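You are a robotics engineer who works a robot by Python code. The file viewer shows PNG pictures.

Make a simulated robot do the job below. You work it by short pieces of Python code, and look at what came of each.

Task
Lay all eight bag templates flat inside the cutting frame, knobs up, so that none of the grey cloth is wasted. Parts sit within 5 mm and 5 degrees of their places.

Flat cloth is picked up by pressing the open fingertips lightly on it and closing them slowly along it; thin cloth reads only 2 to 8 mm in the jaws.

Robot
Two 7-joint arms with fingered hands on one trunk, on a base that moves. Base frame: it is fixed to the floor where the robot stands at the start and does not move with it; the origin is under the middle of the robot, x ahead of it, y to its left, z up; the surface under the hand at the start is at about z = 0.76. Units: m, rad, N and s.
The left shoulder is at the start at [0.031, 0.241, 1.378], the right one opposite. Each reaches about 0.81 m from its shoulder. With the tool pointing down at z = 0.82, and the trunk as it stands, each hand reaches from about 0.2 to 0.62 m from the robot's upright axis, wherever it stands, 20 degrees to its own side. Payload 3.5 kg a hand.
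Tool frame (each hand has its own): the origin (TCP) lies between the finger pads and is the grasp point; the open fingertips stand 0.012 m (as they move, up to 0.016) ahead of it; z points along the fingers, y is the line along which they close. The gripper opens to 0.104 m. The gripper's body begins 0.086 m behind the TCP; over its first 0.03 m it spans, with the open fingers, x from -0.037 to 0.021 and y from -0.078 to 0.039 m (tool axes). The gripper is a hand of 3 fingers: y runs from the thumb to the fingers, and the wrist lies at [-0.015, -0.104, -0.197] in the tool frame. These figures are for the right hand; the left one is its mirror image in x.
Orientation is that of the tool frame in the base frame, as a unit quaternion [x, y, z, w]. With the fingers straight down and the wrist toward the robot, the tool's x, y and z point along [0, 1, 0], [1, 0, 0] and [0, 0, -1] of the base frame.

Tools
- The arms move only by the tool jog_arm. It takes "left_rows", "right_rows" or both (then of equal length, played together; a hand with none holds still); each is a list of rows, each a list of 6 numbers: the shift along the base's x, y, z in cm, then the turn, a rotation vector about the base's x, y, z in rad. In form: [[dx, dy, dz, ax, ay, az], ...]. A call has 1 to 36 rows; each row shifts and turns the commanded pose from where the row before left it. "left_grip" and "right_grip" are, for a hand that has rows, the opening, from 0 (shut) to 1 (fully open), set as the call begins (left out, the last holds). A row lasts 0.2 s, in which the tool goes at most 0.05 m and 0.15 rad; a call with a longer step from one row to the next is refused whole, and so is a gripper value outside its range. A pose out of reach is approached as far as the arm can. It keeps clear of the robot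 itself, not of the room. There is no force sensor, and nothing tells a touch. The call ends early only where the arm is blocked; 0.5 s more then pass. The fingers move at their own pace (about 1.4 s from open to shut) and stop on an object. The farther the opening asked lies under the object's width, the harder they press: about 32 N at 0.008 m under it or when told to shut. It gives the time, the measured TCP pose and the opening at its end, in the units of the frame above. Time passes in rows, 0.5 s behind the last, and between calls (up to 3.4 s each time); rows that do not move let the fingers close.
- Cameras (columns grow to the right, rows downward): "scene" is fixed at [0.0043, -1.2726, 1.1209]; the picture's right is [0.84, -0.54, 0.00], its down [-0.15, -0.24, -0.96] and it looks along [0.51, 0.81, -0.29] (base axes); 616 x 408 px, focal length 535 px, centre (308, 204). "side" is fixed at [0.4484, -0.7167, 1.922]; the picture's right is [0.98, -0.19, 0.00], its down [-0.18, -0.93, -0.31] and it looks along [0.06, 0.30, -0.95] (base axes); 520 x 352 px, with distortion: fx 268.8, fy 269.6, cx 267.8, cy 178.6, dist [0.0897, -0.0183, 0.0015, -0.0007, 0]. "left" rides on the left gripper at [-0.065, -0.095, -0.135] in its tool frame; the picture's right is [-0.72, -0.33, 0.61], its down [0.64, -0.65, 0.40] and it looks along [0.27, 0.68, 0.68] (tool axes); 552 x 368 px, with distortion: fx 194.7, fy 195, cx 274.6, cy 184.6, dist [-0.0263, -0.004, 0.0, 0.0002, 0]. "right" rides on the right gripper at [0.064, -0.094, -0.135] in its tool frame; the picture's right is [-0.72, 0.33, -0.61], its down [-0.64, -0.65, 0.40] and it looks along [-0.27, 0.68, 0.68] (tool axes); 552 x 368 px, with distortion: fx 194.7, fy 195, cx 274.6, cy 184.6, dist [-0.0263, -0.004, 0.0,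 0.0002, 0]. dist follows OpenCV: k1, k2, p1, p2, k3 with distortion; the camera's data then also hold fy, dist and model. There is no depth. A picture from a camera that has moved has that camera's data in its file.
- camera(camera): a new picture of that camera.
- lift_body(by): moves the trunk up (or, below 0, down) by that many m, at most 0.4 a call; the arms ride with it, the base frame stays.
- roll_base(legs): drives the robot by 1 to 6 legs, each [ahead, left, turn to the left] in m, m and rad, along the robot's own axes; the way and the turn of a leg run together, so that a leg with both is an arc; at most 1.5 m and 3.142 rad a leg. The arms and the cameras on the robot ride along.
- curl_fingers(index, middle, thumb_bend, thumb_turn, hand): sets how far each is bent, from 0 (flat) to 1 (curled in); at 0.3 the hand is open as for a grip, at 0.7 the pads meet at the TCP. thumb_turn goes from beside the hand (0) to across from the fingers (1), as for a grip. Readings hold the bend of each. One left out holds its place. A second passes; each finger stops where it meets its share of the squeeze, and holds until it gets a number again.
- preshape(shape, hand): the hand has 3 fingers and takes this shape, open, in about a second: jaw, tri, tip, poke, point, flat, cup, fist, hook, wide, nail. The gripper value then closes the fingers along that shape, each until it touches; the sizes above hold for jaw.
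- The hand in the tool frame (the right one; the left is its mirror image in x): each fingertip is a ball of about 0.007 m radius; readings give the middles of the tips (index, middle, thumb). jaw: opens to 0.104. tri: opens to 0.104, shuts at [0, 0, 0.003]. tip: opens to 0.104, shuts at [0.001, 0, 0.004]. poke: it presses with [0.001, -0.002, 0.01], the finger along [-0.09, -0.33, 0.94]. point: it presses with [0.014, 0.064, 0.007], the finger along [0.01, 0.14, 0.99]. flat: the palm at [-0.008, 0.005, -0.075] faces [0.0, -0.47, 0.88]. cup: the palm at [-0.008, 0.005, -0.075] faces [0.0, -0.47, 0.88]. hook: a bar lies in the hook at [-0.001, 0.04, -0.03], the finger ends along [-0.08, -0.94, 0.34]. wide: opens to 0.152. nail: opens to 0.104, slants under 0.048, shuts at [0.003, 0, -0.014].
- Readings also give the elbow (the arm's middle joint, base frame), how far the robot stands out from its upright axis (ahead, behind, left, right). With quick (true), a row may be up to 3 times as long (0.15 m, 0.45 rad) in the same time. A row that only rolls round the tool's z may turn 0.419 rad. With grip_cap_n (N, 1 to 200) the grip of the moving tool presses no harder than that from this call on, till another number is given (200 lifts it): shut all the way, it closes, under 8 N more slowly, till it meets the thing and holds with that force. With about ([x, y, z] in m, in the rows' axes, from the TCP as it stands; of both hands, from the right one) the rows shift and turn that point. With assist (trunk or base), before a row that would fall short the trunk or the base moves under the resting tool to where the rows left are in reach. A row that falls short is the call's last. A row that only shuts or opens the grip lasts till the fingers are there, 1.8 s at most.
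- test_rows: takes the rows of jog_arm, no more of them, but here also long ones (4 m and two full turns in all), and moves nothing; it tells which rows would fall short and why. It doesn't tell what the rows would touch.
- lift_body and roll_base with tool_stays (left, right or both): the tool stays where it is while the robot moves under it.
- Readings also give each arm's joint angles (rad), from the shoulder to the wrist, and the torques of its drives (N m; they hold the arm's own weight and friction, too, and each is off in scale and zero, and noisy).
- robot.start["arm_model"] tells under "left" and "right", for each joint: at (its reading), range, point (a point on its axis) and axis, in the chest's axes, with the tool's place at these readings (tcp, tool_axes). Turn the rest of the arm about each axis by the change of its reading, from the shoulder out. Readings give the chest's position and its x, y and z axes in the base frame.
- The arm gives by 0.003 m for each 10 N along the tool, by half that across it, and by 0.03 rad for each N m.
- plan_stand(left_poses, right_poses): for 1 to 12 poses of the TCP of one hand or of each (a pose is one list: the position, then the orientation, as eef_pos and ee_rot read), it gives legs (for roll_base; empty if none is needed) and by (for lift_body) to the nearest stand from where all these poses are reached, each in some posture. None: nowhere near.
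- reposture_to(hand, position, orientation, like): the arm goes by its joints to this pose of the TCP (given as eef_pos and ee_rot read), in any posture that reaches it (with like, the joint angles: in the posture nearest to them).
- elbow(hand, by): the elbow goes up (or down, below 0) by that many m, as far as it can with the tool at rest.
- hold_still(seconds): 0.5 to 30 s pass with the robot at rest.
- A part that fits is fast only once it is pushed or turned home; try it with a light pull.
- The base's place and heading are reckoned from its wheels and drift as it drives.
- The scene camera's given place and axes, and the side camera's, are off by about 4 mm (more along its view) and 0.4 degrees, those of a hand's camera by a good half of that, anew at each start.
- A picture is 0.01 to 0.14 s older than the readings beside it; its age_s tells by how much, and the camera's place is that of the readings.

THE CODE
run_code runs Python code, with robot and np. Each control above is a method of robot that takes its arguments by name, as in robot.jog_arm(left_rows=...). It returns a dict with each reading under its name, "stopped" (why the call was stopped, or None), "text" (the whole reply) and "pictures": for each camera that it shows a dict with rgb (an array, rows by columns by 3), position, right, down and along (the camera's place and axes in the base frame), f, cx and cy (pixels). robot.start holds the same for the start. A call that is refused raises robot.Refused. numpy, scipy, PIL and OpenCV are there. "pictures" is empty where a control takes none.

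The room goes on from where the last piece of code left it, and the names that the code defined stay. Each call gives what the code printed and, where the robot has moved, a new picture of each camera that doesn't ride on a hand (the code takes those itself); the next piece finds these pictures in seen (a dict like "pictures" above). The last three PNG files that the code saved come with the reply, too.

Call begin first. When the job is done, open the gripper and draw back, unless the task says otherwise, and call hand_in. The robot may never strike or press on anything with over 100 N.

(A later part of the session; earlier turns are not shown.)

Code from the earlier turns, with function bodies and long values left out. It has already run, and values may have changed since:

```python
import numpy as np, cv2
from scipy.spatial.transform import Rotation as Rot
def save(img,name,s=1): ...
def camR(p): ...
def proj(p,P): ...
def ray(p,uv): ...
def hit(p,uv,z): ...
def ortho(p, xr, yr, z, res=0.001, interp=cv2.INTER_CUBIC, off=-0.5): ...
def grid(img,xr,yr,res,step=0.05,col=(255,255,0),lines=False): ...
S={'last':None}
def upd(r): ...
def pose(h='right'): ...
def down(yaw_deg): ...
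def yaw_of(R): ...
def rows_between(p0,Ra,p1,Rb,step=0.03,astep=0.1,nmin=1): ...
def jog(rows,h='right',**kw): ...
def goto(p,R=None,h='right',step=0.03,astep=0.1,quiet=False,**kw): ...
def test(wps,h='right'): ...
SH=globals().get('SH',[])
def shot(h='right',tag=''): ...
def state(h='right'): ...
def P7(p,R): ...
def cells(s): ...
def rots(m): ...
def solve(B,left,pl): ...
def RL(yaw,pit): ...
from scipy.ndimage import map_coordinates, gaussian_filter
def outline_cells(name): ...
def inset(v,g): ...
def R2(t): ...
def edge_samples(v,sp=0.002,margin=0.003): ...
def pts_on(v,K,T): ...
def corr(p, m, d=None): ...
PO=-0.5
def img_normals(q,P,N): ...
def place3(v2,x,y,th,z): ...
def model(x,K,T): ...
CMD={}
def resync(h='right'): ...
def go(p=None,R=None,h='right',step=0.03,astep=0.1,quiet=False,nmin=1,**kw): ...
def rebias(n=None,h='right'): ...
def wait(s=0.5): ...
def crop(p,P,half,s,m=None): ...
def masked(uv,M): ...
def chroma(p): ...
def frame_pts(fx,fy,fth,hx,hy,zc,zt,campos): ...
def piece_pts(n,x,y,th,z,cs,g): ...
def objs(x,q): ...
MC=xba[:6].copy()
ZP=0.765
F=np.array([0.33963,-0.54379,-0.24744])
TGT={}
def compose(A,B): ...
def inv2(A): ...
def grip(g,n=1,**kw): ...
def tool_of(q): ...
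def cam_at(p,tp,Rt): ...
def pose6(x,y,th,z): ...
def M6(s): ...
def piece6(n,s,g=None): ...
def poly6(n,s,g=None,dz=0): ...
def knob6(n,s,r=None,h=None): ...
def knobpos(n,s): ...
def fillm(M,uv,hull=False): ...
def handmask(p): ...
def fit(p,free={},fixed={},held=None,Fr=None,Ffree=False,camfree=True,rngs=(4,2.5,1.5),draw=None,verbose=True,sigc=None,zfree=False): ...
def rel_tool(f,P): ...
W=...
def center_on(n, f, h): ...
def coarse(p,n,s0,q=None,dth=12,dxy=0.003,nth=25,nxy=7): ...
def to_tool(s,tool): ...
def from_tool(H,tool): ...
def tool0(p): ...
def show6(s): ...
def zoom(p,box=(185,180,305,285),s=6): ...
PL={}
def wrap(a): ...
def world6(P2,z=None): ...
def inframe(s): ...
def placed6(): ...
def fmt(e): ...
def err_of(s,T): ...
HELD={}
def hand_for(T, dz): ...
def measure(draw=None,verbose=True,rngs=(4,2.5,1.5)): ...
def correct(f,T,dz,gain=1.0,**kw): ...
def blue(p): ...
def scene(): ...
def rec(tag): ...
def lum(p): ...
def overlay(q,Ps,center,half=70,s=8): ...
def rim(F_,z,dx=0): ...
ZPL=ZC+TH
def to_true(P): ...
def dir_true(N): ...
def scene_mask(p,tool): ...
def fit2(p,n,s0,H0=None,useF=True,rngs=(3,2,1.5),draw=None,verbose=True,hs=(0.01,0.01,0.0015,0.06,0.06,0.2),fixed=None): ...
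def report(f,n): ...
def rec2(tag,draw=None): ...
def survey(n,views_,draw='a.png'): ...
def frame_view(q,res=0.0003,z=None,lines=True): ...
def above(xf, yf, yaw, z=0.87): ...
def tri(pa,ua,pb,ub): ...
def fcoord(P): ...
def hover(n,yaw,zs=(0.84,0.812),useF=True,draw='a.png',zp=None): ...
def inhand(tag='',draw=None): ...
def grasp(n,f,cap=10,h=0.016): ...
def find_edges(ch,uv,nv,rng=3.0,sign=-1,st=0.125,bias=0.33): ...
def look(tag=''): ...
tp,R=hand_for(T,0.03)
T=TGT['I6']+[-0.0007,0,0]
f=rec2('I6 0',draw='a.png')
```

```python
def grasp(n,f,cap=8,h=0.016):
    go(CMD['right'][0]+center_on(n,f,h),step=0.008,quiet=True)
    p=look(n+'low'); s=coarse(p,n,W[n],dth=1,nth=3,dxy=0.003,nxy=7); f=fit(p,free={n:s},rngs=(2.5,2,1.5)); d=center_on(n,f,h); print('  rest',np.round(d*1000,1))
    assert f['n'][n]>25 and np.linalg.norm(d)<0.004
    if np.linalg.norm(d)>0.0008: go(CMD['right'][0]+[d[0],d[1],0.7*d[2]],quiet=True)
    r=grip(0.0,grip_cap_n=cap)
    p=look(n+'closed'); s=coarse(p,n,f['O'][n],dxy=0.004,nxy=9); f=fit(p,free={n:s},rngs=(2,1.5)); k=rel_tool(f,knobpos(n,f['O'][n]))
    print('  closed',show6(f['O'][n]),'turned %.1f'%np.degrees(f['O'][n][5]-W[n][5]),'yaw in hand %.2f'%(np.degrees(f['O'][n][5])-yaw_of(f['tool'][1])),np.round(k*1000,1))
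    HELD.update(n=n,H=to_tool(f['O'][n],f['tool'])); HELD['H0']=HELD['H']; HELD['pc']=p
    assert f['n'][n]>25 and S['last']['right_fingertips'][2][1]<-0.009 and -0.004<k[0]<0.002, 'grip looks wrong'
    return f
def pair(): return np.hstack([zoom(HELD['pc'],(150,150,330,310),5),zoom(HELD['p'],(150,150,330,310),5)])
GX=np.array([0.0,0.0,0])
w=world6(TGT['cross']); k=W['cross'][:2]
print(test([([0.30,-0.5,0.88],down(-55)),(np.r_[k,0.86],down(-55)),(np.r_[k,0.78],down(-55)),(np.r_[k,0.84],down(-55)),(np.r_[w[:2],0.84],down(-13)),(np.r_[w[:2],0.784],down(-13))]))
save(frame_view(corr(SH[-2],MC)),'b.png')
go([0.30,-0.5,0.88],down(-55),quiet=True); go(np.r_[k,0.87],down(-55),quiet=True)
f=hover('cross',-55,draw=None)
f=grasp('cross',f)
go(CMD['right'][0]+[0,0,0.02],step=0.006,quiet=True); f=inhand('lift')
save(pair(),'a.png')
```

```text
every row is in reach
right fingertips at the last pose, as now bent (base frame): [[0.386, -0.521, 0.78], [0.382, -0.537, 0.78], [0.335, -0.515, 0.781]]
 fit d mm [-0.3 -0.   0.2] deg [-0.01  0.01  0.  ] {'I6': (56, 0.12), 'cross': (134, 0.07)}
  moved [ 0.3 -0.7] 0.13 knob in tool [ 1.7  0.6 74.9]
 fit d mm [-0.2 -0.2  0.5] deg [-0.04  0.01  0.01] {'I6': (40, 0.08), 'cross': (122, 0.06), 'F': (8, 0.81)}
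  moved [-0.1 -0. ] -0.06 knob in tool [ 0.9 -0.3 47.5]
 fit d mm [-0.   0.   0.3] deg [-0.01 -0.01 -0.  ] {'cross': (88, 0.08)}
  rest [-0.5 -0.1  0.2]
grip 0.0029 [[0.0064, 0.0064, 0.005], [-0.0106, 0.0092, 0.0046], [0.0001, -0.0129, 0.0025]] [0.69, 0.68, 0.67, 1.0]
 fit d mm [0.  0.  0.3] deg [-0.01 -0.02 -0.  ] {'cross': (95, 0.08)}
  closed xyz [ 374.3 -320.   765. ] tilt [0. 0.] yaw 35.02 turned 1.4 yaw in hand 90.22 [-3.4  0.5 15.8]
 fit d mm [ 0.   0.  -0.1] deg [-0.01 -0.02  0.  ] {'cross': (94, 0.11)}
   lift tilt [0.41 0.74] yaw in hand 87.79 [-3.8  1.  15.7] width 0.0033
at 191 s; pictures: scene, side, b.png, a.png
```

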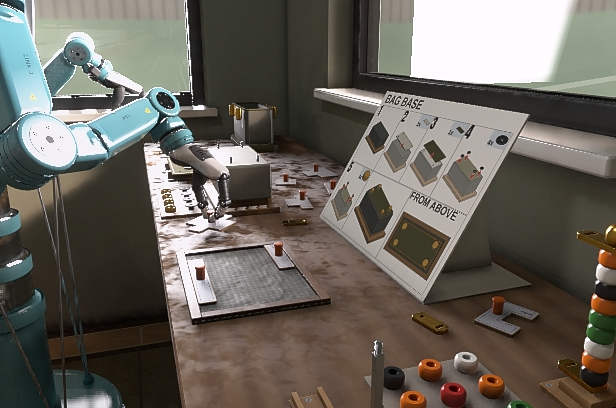

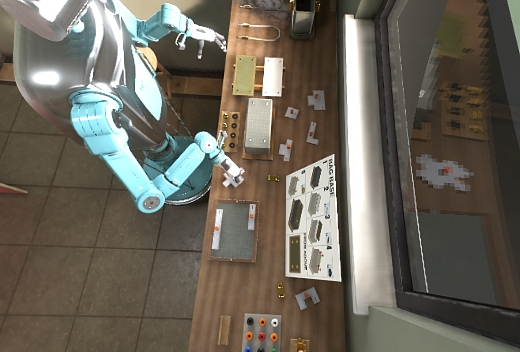

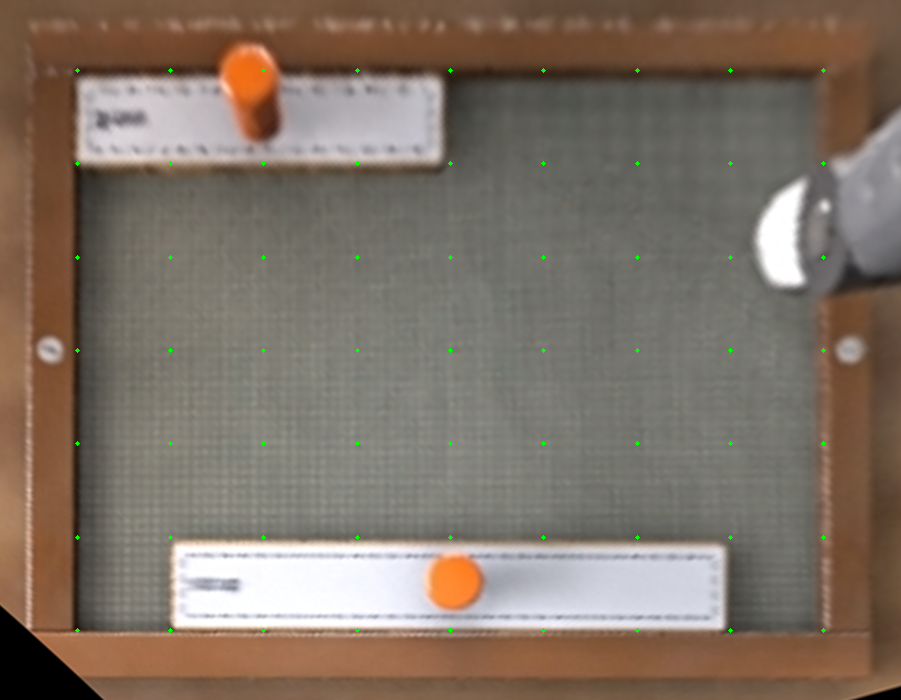

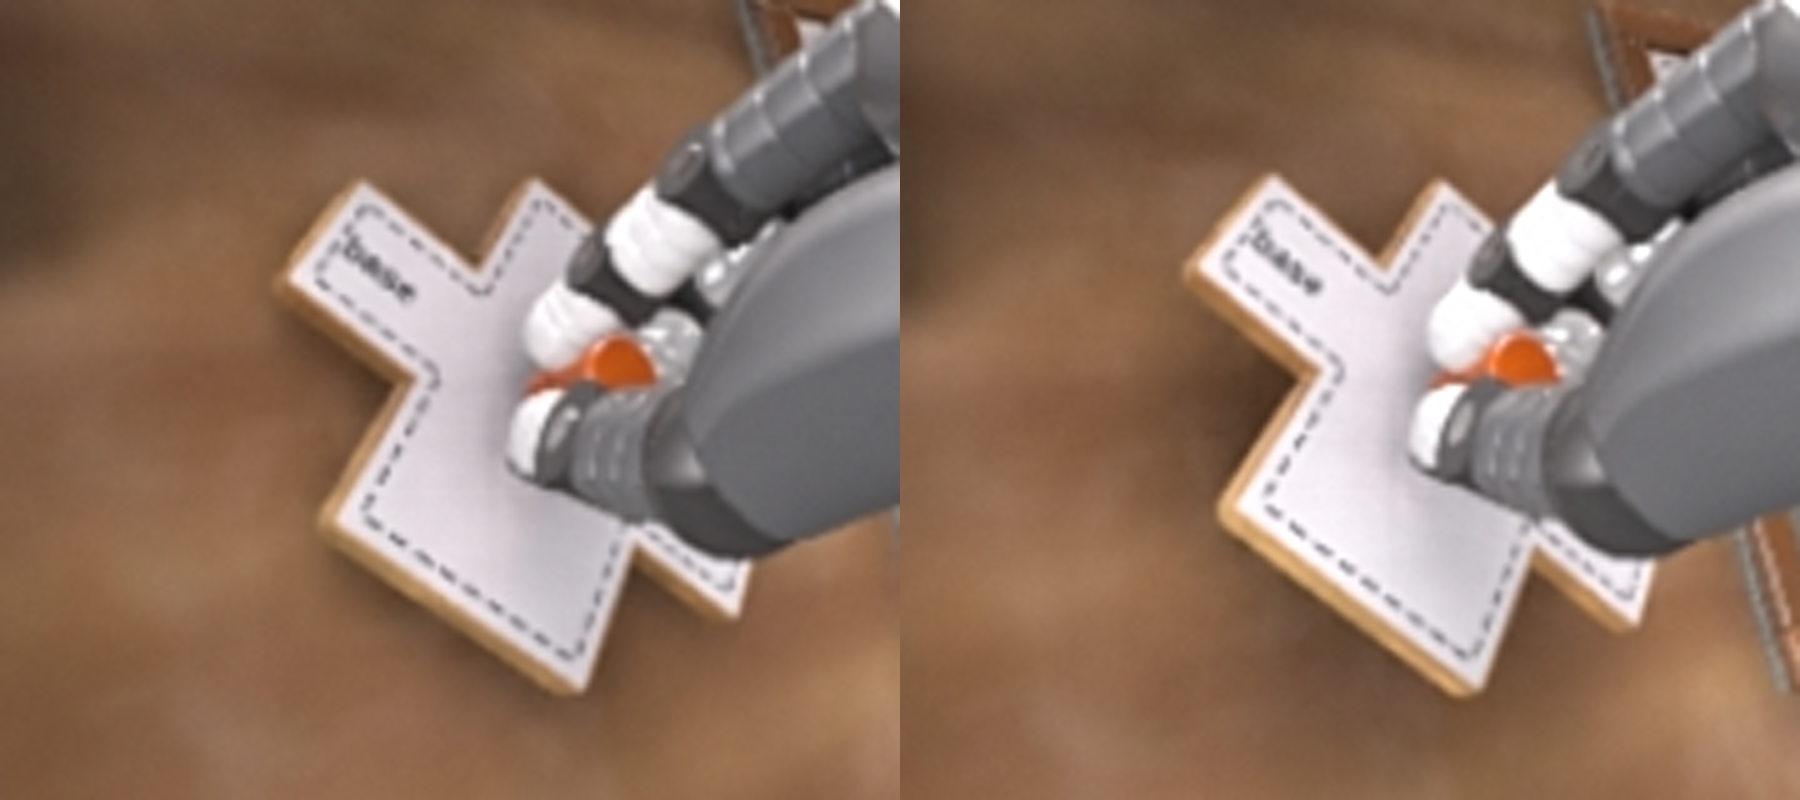

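```python
HELD['H0']=HELD['H']
f=inhand('w1'); k1=rel_tool(f,knobpos('cross',f['O']['cross'])); wait(1.5); f=inhand('w2'); k2=rel_tool(f,knobpos('cross',f['O']['cross']))
print(HELD['p']['tips'])
assert k2[0]>-0.0048
HELD['H0']=HELD['H']
go(CMD['right'][0]+[0,0,0.025],step=0.012,quiet=True)
T=TGT['cross']+[-0.004,0,0]
tp,R=hand_for(T,0.035); print(tp,yaw_of(R))
go(np.r_[tp[:2],CMD['right'][0][2]],R,step=0.02,astep=0.08)
f=rec2('x 40')
correct(f,T,0.008,step=0.008); f=rec2('x 8',draw='a.png')
```

```text
fit d mm [ 0.  -0.  -0.1] deg [-0.   -0.01  0.  ] {'cross': (94, 0.08)}
   w1 tilt [0.6  1.04] yaw in hand 87.66 [-3.8  0.8 15.6] width 0.0033
 fit d mm [ 0. -0. -0.] deg [0. 0. 0.] {'cross': (94, 0.08)}
   w2 tilt [0.41 0.63] yaw in hand 88.08 [-3.6  0.6 15.7] width 0.0028
[[0.0059, 0.0066, 0.0046], [-0.0106, 0.0092, 0.0046], [-0.0003, -0.0123, 0.0033]]
[ 0.35633685 -0.51540976  0.82035746] -12.259695122429235
go [ 0.3563 -0.5154  0.8255] yaw -12.3 err mm [ 2.1 -1.5  2.1] deg [-0.09 -0.07 -0.08]
x 40 cmd z 0.8255 tool z 0.8278  cross err (-2.21, -0.82 mm, -2.28 deg) seat 42.4 tilt(frame axes) [-0.97  0.7 ] yaw in hand 85.88 knob in tool [-3.7  0.5 15.7]
x 8 cmd z 0.7911 tool z 0.7927  cross err (-4.52, -1.26 mm, -0.06 deg) seat 7.3 tilt(frame axes) [-0.97  1.  ] yaw in hand 85.79 knob in tool [-3.7  0.5 15.8]
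at 200 s; pictures: scene, side, a.png
```

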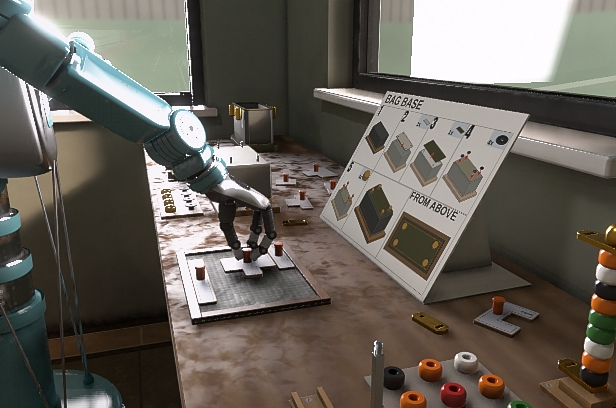

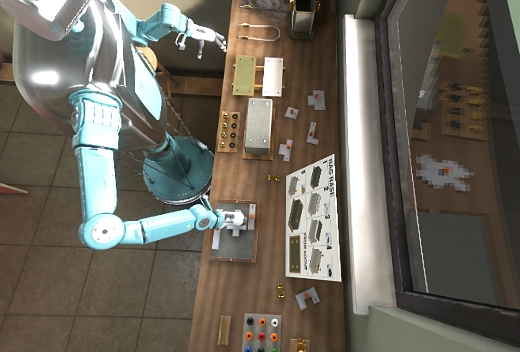

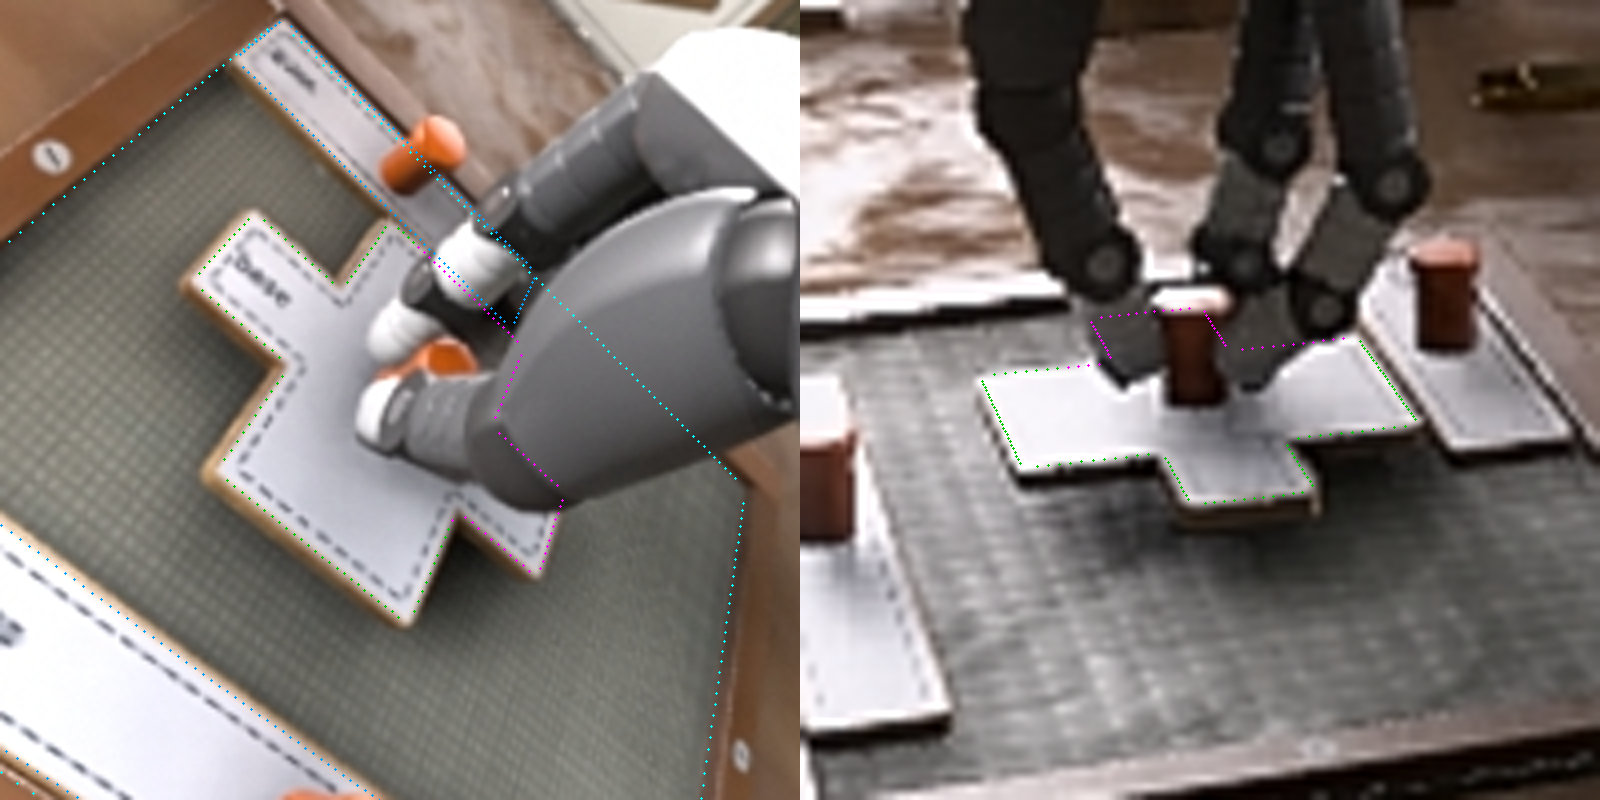

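```python
T=TGT['cross']+[0.0002,0.0002,0]
correct(f,T+[-0.003,0,0],0.002,step=0.004); f=rec2('x 2')
correct(f,T,0.001,step=0.003); f=rec2('x 1')
correct(f,T,-0.0005,step=0.003); f=rec2('x 0',draw='a.png')
```

```text
x 2 cmd z 0.7858 tool z 0.7873  cross err (-2.53, 0.60 mm, -0.36 deg) seat 2.2 tilt(frame axes) [-0.87  1.72] yaw in hand 85.54 knob in tool [-3.7  0.5 15.4]
x 1 cmd z 0.7846 tool z 0.7864  cross err (-0.53, -0.02 mm, 0.03 deg) seat 1.3 tilt(frame axes) [-0.36  1.7 ] yaw in hand 85.38 knob in tool [-3.6  0.4 15.5]
x 0 cmd z 0.7828 tool z 0.7849  cross err (0.78, 0.91 mm, -0.28 deg) seat -0.2 tilt(frame axes) [-0.09  0.57] yaw in hand 85.10 knob in tool [-3.6  0.5 15.3]
at 203 s; pictures: scene, side, a.png
```

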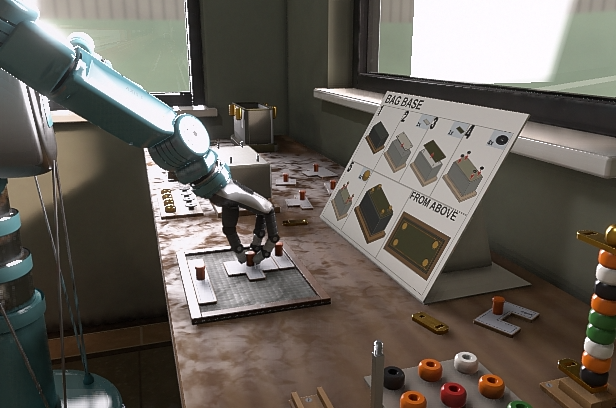

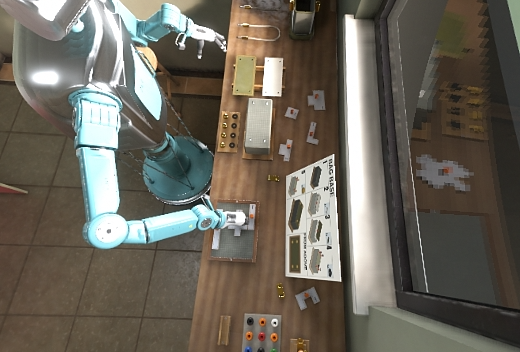

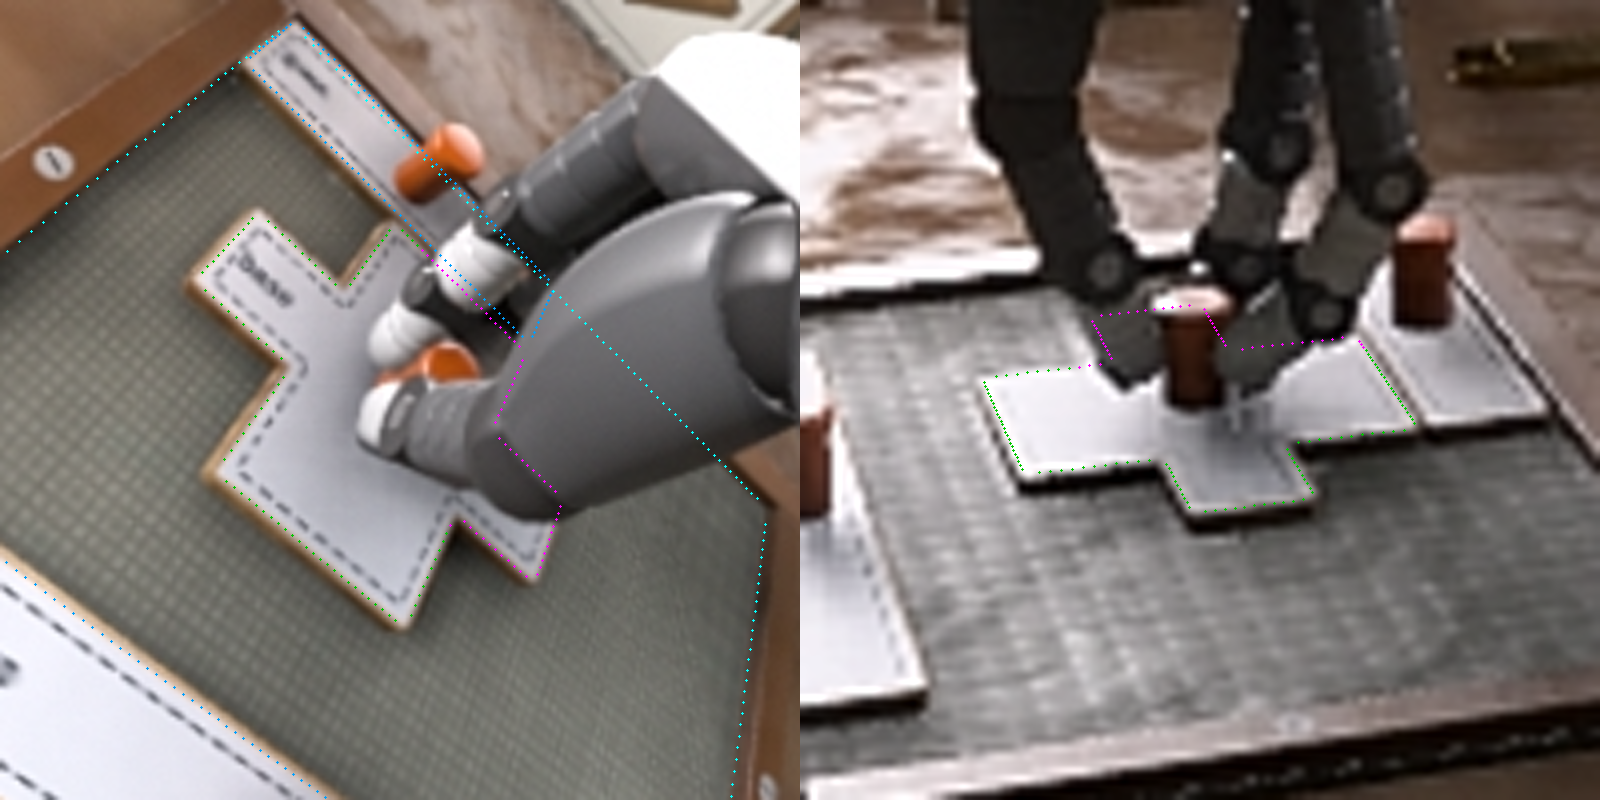

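```python
correct(f,T,-0.0005,gain=0.7); f=rec2('x 0')
grip(0.33)
go(CMD['right'][0]+[0,0,0.04],step=0.01,quiet=True); go(CMD['right'][0]+[0,0,0.04],step=0.02,quiet=True)
survey('cross',[above(-0.04,0.03,-15,0.90),above(-0.02,0.06,-60,0.89)],draw='a.png')
```

```text
x 0 cmd z 0.7825 tool z 0.7847  cross err (0.73, 0.47 mm, -0.13 deg) seat -0.2 tilt(frame axes) [-0.11  0.51] yaw in hand 85.21 knob in tool [-3.5  0.6 15.2]
grip 0.033 [[0.0063, 0.0236, 0.0037], [-0.0109, 0.0238, 0.0046], [0.0003, -0.0257, 0.0032]] [0.57, 0.57, 0.57, 1.0]
 fit d mm [ 1.  -0.4  0.4] deg [ 0.05 -0.02  0.08] {'I4': (117, 0.11), 'I6': (130, 0.24), 'cross': (160, 0.15), 'F': (94, 0.15)}
   cross (0.33, -0.61 mm, -0.05 deg)
 fit d mm [ 0.8 -1.2  1.1] deg [-0.1  -0.01 -0.05] {'I4': (117, 0.14), 'I6': (146, 0.16), 'cross': (160, 0.16), 'F': (111, 0.1)}
   cross (0.22, -0.70 mm, 0.02 deg)
at 212 s; pictures: scene, side, a.png
```

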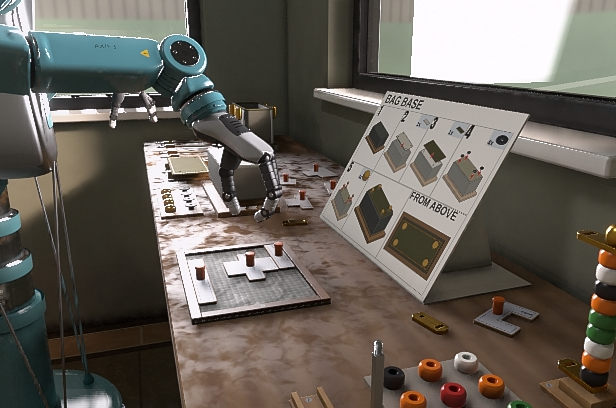

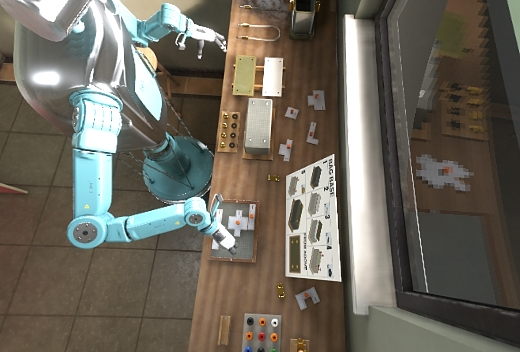

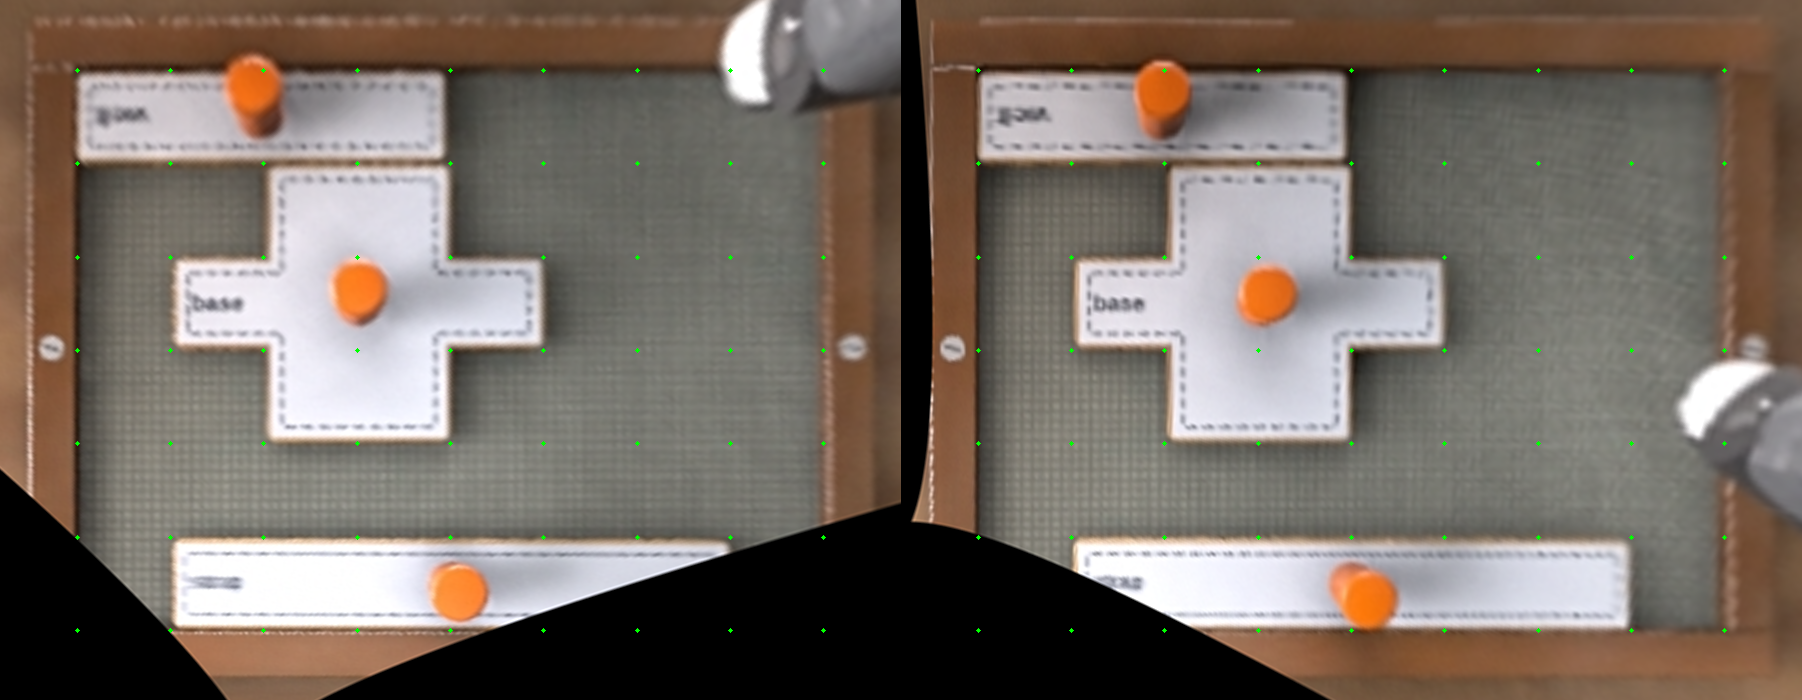

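```python
def odo(): return np.array(S['last']['robot x, y, heading'],float)
def stand_f(xf,yf,hdeg): return compose(F,np.array([xf,yf,np.radians(hdeg)]))
def test_from(B,wps,dz=0.0):
    A=compose(odo(),inv2(B)); out=[]
    for p,R in wps: out.append((np.r_[A[:2]+R2(A[2])@np.asarray(p)[:2],p[2]-dz],Rot.from_euler('z',A[2])*R))
    return test(out).split('\n')[0][:200]
print('base in frame coords',compose(inv2(F),odo()))
kU=np.array([0.578,-0.848]); tU=knobpos('U',world6(TGT['U']))[:2]; mid=compose(F,np.array([0.10,-0.22,0]))[:2]
for st in [(-0.43,0.05,25),(-0.42,0.0,25),(-0.42,0.08,30),(-0.42,0.0,15),(-0.42,0.1,20)]:
  for dz in (0,-0.07):
    print(st,dz,test_from(stand_f(*st),[(np.r_[mid,0.88],down(-14)),(np.r_[kU,0.86],down(-14)),(np.r_[kU,0.78],down(-14)),(np.r_[kU,0.84],down(-14)),(np.r_[mid,0.84],down(-14)),(np.r_[tU,0.84],down(-40)),(np.r_[tU,0.784],down(-40))],dz))
```

```text
base in frame coords [-0.46709957  0.44194726  0.24544   ]
(-0.43, 0.05, 25) 0 every row is in reach
(-0.43, 0.05, 25) -0.07 every row is in reach
(-0.42, 0.0, 25) 0 every row is in reach
(-0.42, 0.0, 25) -0.07 every row is in reach
(-0.42, 0.08, 30) 0 every row is in reach
(-0.42, 0.08, 30) -0.07 every row is in reach
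(-0.42, 0.0, 15) 0 every row is in reach
(-0.42, 0.0, 15) -0.07 every row is in reach
(-0.42, 0.1, 20) 0 every row is in reach
(-0.42, 0.1, 20) -0.07 every row is in reach
at 212 s; pictures: scene, side
```

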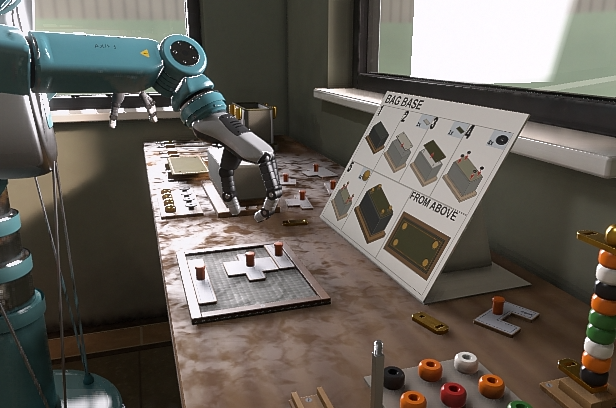

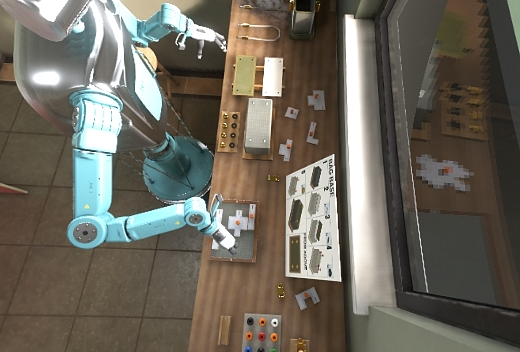

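```python
def drive(B):
    d=compose(inv2(odo()),B); d[2]=wrap(d[2]); legs=[]
    if abs(d[2])>0.01:
        legs=[[float(d[0]),float(d[1]),0.0],[0.0,0.0,float(d[2])]]
    else: legs=[[float(d[0]),float(d[1]),0.0]]
    print('legs',np.round(legs,3)); r=upd(robot.roll_base(legs=legs)); print('odo',odo(),'want',np.round(B,4)); wait(1.0); resync(); return r
def refit_frame(ps_,draw=None):
    global F
    out=[]
    for p in ps_:
        # coarse search on the placed pieces, then the full fit
        q=corr(p,MC); 
        if 'ch' not in p: p['ch']=(blue(p),chroma(p))
        B=gaussian_filter(p['ch'][0],1.0); hm=handmask(p); best=(-1e9,None)
        G=[piece6(n,pose6(*v,ZPL)) for n,v in PL.items()]; P0=np.vstack([g[0] for g in G])[::3]; N0=np.vstack([g[1] for g in G])[::3]
        for th in np.radians(np.arange(-2,2.1,0.5)):
            for dx in np.arange(-0.02,0.0201,0.002):
                for dy in np.arange(-0.02,0.0201,0.002):
                    Fx=F+[dx,dy,th]; P=np.c_[P0[:,:2]@R2(Fx[2]).T+Fx[:2],P0[:,2]]; N=np.c_[N0[:,:2]@R2(Fx[2]).T,N0[:,2]]
                    a=proj(q,P-N*0.001)+PO; b=proj(q,P+N*0.0017)+PO
                    v=map_coordinates(B,[a[:,1],a[:,0]],order=1)-map_coordinates(B,[b[:,1],b[:,0]],order=1)
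                    ok=~masked(a,hm)&(a.min(1)>3)&(b.min(1)>3)&(a[:,1]<364)&(b[:,1]<364)
                    sc=v[ok].sum()
                    if sc>best[0]: best=(sc,Fx)
        Fk=F.copy(); F=best[1]
        f=fit(p,fixed=placed6(),Fr=F,sigc=np.r_[0.005,0.005,0.0007,0.002,0.002,0.02],rngs=(3,2,1.5))
        t0=tool0(p); t1=f['tool']; A=compose(np.r_[t0[0][:2],np.radians(yaw_of(t0[1]))],inv2(np.r_[t1[0][:2],np.radians(yaw_of(t1[1]))]))
        out.append(compose(A,F)); print('  F',np.round(out[-1],4),'vs old',fmt(out[-1]-Fk)); im=frame_view(f['q']); F=Fk
    F=np.mean(out,0)
    if draw: save(im,draw)
carry=([0.30,-0.32,1.0],down(-35)); print(test([carry]))
go(*carry)
drive(stand_f(-0.43,0.06,24))
print(test([above(-0.04,0.03,-40,0.90)[:1]+(down(-40),)]))
```

```text
right hand would fall short: row 1 (row 1: joint 4 at its end (1 is at the shoulder); short by 0.137 m and 0.192 rad; the last pose is in reach with the trunk moved by 0.15 m; with assist the robot looks for a place from which the rows are in reach)
right fingertips at the last pose, as now bent (base frame): [[0.323, -0.328, 0.996], [0.313, -0.342, 0.996], [0.28, -0.305, 0.997]]
go [ 0.3  -0.32  1.  ] yaw -35.0 err mm [  10.9 -126.6  -50.3] deg [  0.1    0.05 -11.67]
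time: 214.0
left_eef_pos: [0.3801, 0.2303, 0.9196]
left_ee_rot: [0.657, 0.753, 0.027, 0.015]
left_grip_width: 0.1037
left_shape: jaw
left_bend: [0.3, 0.3, 0.3, 0.97]
left_fingertips: [[-0.006, 0.0582, 0.0034], [0.0109, 0.059, 0.0041], [-0.0001, -0.0585, 0.0021]]
left_joint angles: [0.07, 0.414, -0.26, 2.51, 0.028, -1.731, 0.569]
left_joint torques: [3.41, 1.96, 1.74, 4.41, -0.3, 0.55, 0.04]
left_elbow: [0.0746, 0.3564, 0.9451]
right_eef_pos: [0.3109, -0.4466, 0.9497]
right_ee_rot: [0.929, 0.369, 0.0, -0.001]
right_grip_width: 0.033
right_shape: jaw
right_bend: [0.57, 0.57, 0.57, 1.0]
right_fin
Traceback (most recent call last):
  File "code44", line 33, in <module>
    go(*carry)
    ~~^^^^^^^^
RuntimeError: move fell short
at 214 s; pictures: scene, side
```

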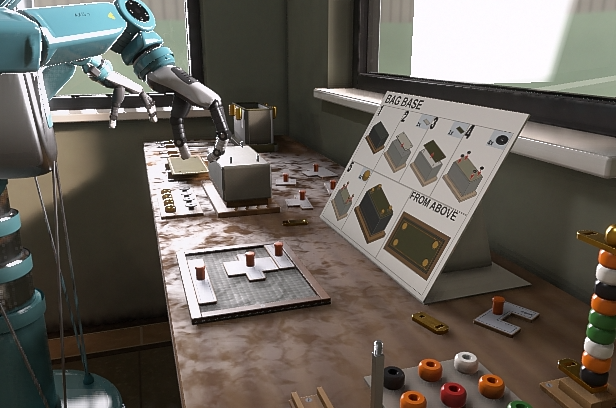

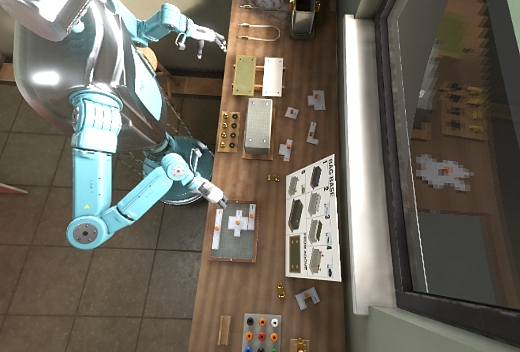

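```python
drive(stand_f(-0.43,0.06,24))
v1=above(-0.04,0.03,-30,0.90); v2=above(-0.03,0.0,0,0.89)
print(test([(v1[0],down(v1[1])),(v2[0],down(v2[1]))])); state()
```

```text
legs [[-0.057 -0.38   0.   ]
 [ 0.     0.     0.173]]
odo [-0.0512 -0.3857  0.17  ] want [-0.0626 -0.3803  0.1714]
right hand would fall short: row 1 (row 1: joint 4 at its end (1 is at the shoulder); short by 0.163 m and 0.105 rad; another posture of the arm reaches the last pose; with assist the robot looks for a place from which the rows are in reach)
right fingertips at the last pose, as now bent (base frame): [[0.426, -0.597, 0.887], [0.426, -0.614, 0.887], [0.377, -0.603, 0.888]]
right_eef_pos [0.3319, -0.7737, 0.9489]
right_ee_rot [0.894, 0.449, 0.0, -0.001]
right_grip_width 0.033
right_fingertips [[0.0063, 0.0236, 0.0037], [-0.0109, 0.0238, 0.0046], [0.0003, -0.0257, 0.0032]]
right_joint angles [-0.693, 1.087, 0.618, 2.512, 0.548, -1.578, 1.37]
right_elbow [0.0205, -0.8965, 1.1222]
robot x, y, heading [-0.0512, -0.3857, 0.17]
chest position [-0.015, -0.3805, 1.2292]
trunk travel left (down, up) [-0.323, 0.431]
stands out [0.453, 0.24, 0.421, 0.591]
time 218.2
at 218 s; pictures: scene, side
```

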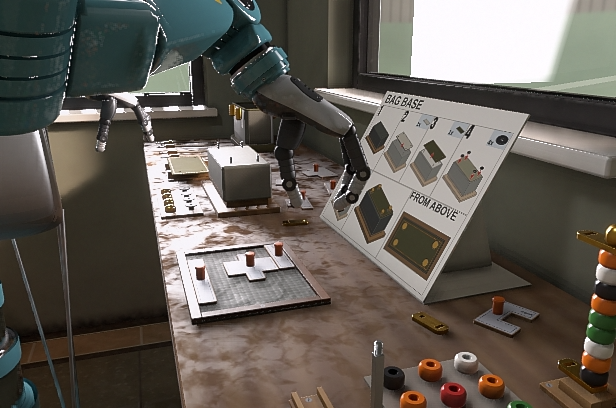

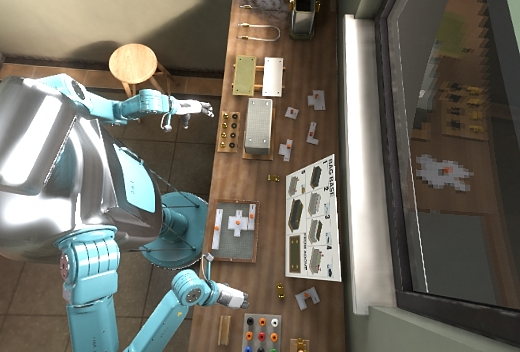

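```python
def sgo(p,R=None,**kw):
    R=CMD['right'][1] if R is None else R
    t=test([(np.asarray(p,float),R)])
    assert t.startswith('every'), t
    return go(p,R,**kw)
sgo([0.40,-0.72,0.90],down(-25))
v1=above(-0.03,-0.03,-25,0.89); sgo(v1[0],down(v1[1])); pa=look('reg')
v2=above(-0.03,0.0,0,0.88); sgo(v2[0],down(v2[1])); pb=look('reg')
rebias()
refit_frame([pa,pb],draw='a.png')
v=above(0.10,-0.21,-14,0.89); print(v); sgo(v[0],down(v[1])); p=look('U')
xr=(0.45,0.70); yr=(-0.98,-0.72)
save(grid(ortho(corr(p,MC),xr,yr,ZP,0.0003),xr,yr,0.0003,0.02),'b.png'); save(p['rgb'],'c.png',2)
```

```text
go [ 0.4  -0.72  0.9 ] yaw -25.0 err mm [-1.9 -1.1  0. ] deg [-0.28  0.23 -0.32]
go [ 0.3592 -0.6646  0.89  ] yaw -25.0 err mm [-0.8  1.5  1.9] deg [-0.22  0.13 -0.42]
go [ 0.4032 -0.6025  0.88  ] yaw 0.0 err mm [-1.9 -0.5  0.5] deg [-0.24  0.08 -0.16]
rebias [-1.54 -0.02  0.8 ] [-0.25  0.15 -0.3 ]
 fit d mm [ 0.6 -0.7  1.1] deg [0.15 0.02 0.4 ] {'I4': (116, 0.12), 'I6': (88, 0.22), 'cross': (158, 0.18), 'F': (96, 0.2)}
  F [ 0.3418 -0.545  -0.2456] vs old (2.21, -1.21 mm, 0.10 deg)
 fit d mm [-1.1 -0.3  0.4] deg [ 0.1  -0.01 -0.56] {'I4': (116, 0.14), 'I6': (84, 0.14), 'cross': (160, 0.16), 'F': (97, 0.19)}
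  F [ 0.3422 -0.5441 -0.2463] vs old (2.52, -0.34 mm, 0.06 deg)
(array([ 0.46175032, -0.85913962,  0.89      ]), -14)
go [ 0.4618 -0.8591  0.89  ] yaw -14.0 err mm [0.6 1.  1. ] deg [ 0.3  -0.2   0.19]
at 226 s; pictures: scene, side, a.png, b.png, c.png
```

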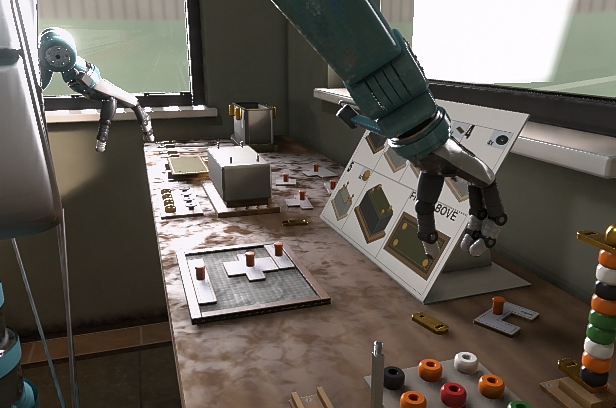

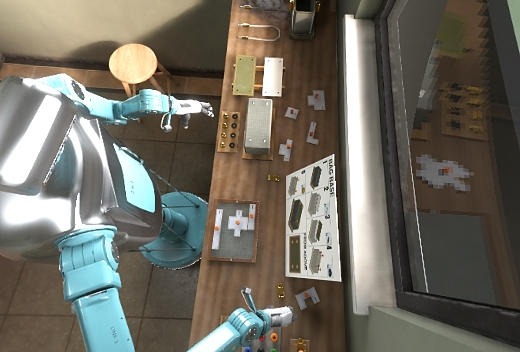

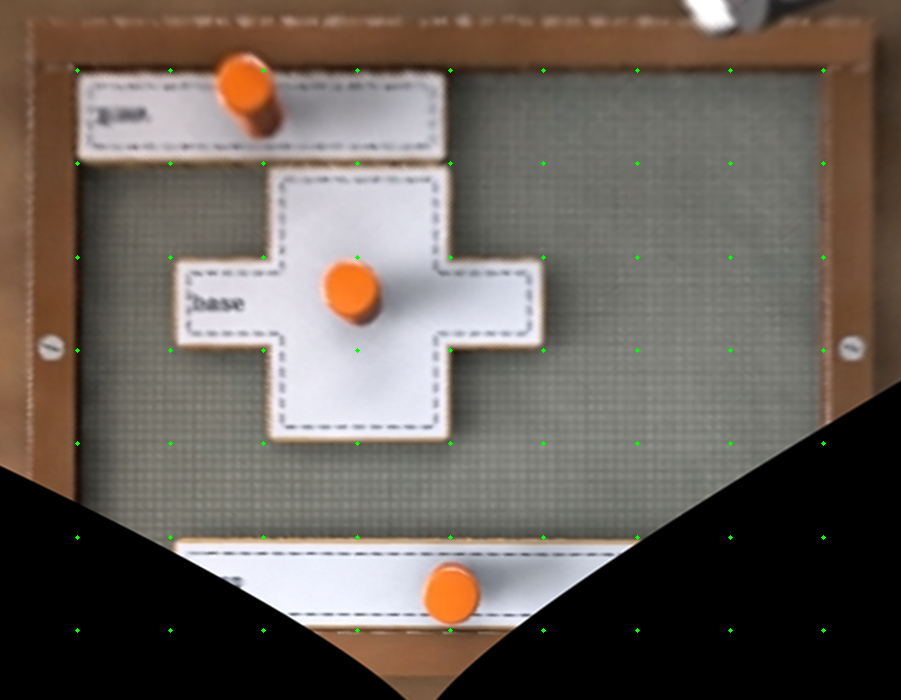

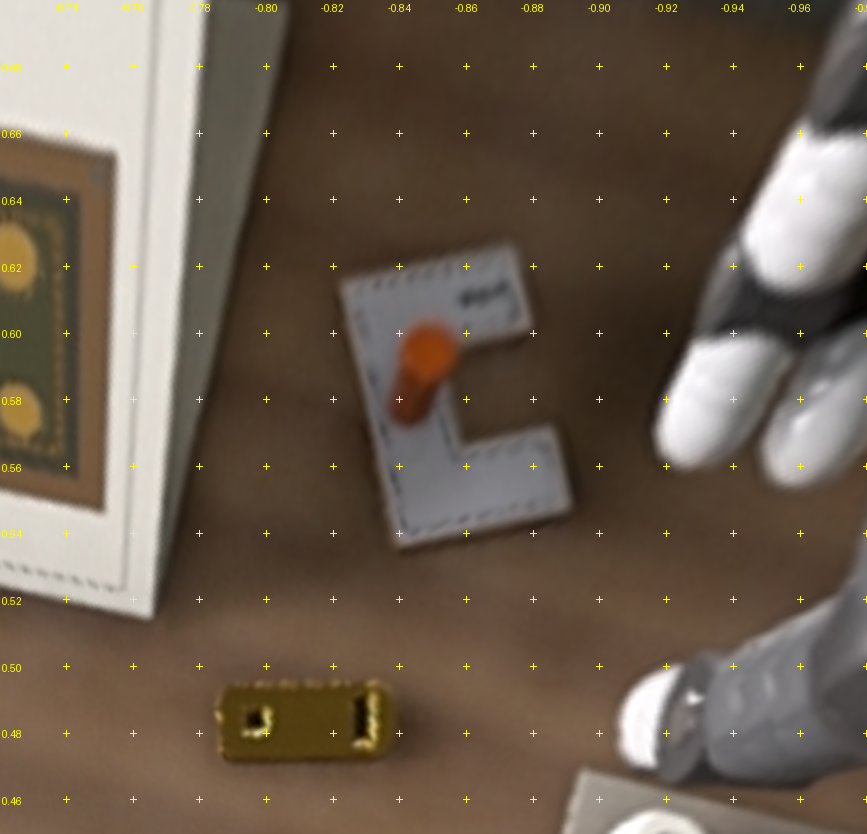

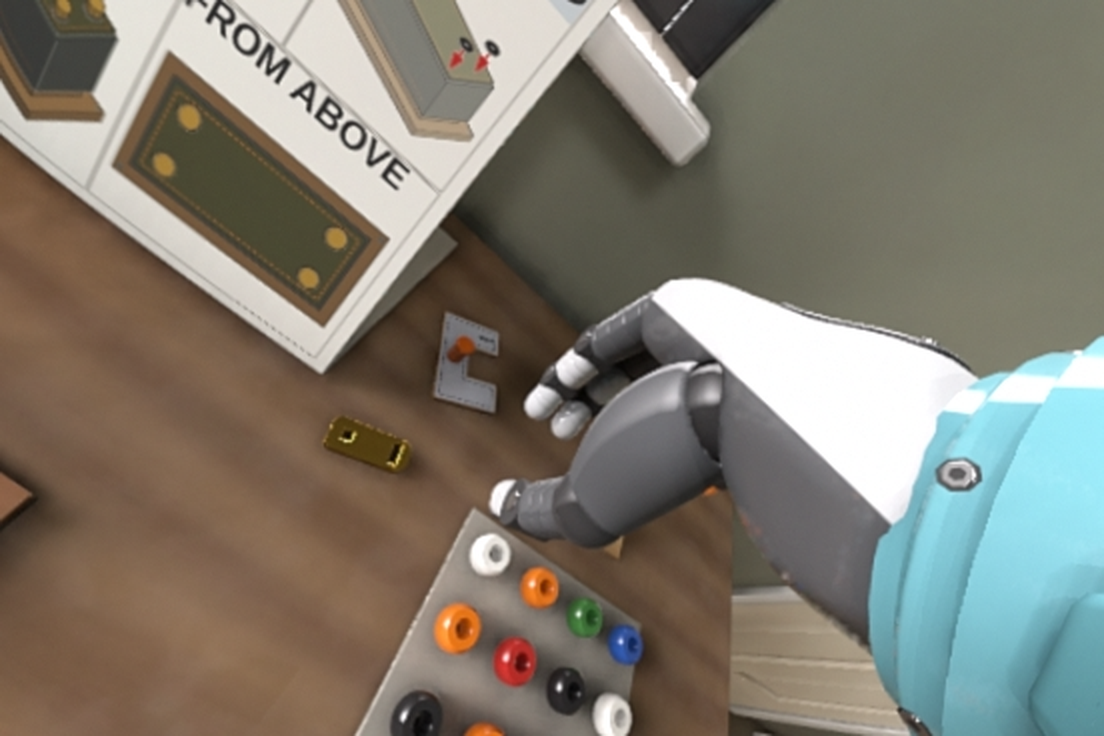

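```python
s=coarse(p,'U',pose6(0.5818,-0.8567,np.radians(11.5),ZP),dth=3,nth=7,dxy=0.004,nxy=9); f=fit(p,free={'U':s}); W['U']=f['O']['U']; print(show6(W['U']))
k=knobpos('U',W['U']); print(test([(np.r_[k[:2],0.85],down(-14)),(np.r_[k[:2],0.78],down(-14))]))
sgo(np.r_[k[:2],0.86],down(-14),step=0.02)
f=hover('U',-14,zs=(0.835,0.81),useF=False,draw='b.png')
```

```text
fit d mm [-0.  -0.   0.2] deg [-0.   -0.03  0.  ] {'U': (136, 0.09)}
xyz [ 581.7 -856.6  765. ] tilt [0. 0.] yaw 12.31
every row is in reach
right fingertips at the last pose, as now bent (base frame): [[0.603, -0.844, 0.775], [0.599, -0.861, 0.775], [0.554, -0.838, 0.776]]
go [ 0.5787 -0.8429  0.86  ] yaw -14.0 err mm [ 0.7 -1.   1.1] deg [ 0.14 -0.18  0.19]
 fit d mm [-0.   0.   0.1] deg [-0. -0.  0.] {'U': (112, 0.08)}
  moved [ 0.7 -0.7] -0.32 knob in tool [-0.2  0.5 70.4]
 fit d mm [ 0. -0. -0.] deg [ 0.  0. -0.] {'U': (85, 0.09)}
  moved [-0.   0.3] 0.06 knob in tool [-0.6 -0.5 44.6]
at 231 s; pictures: scene, side, b.png
```

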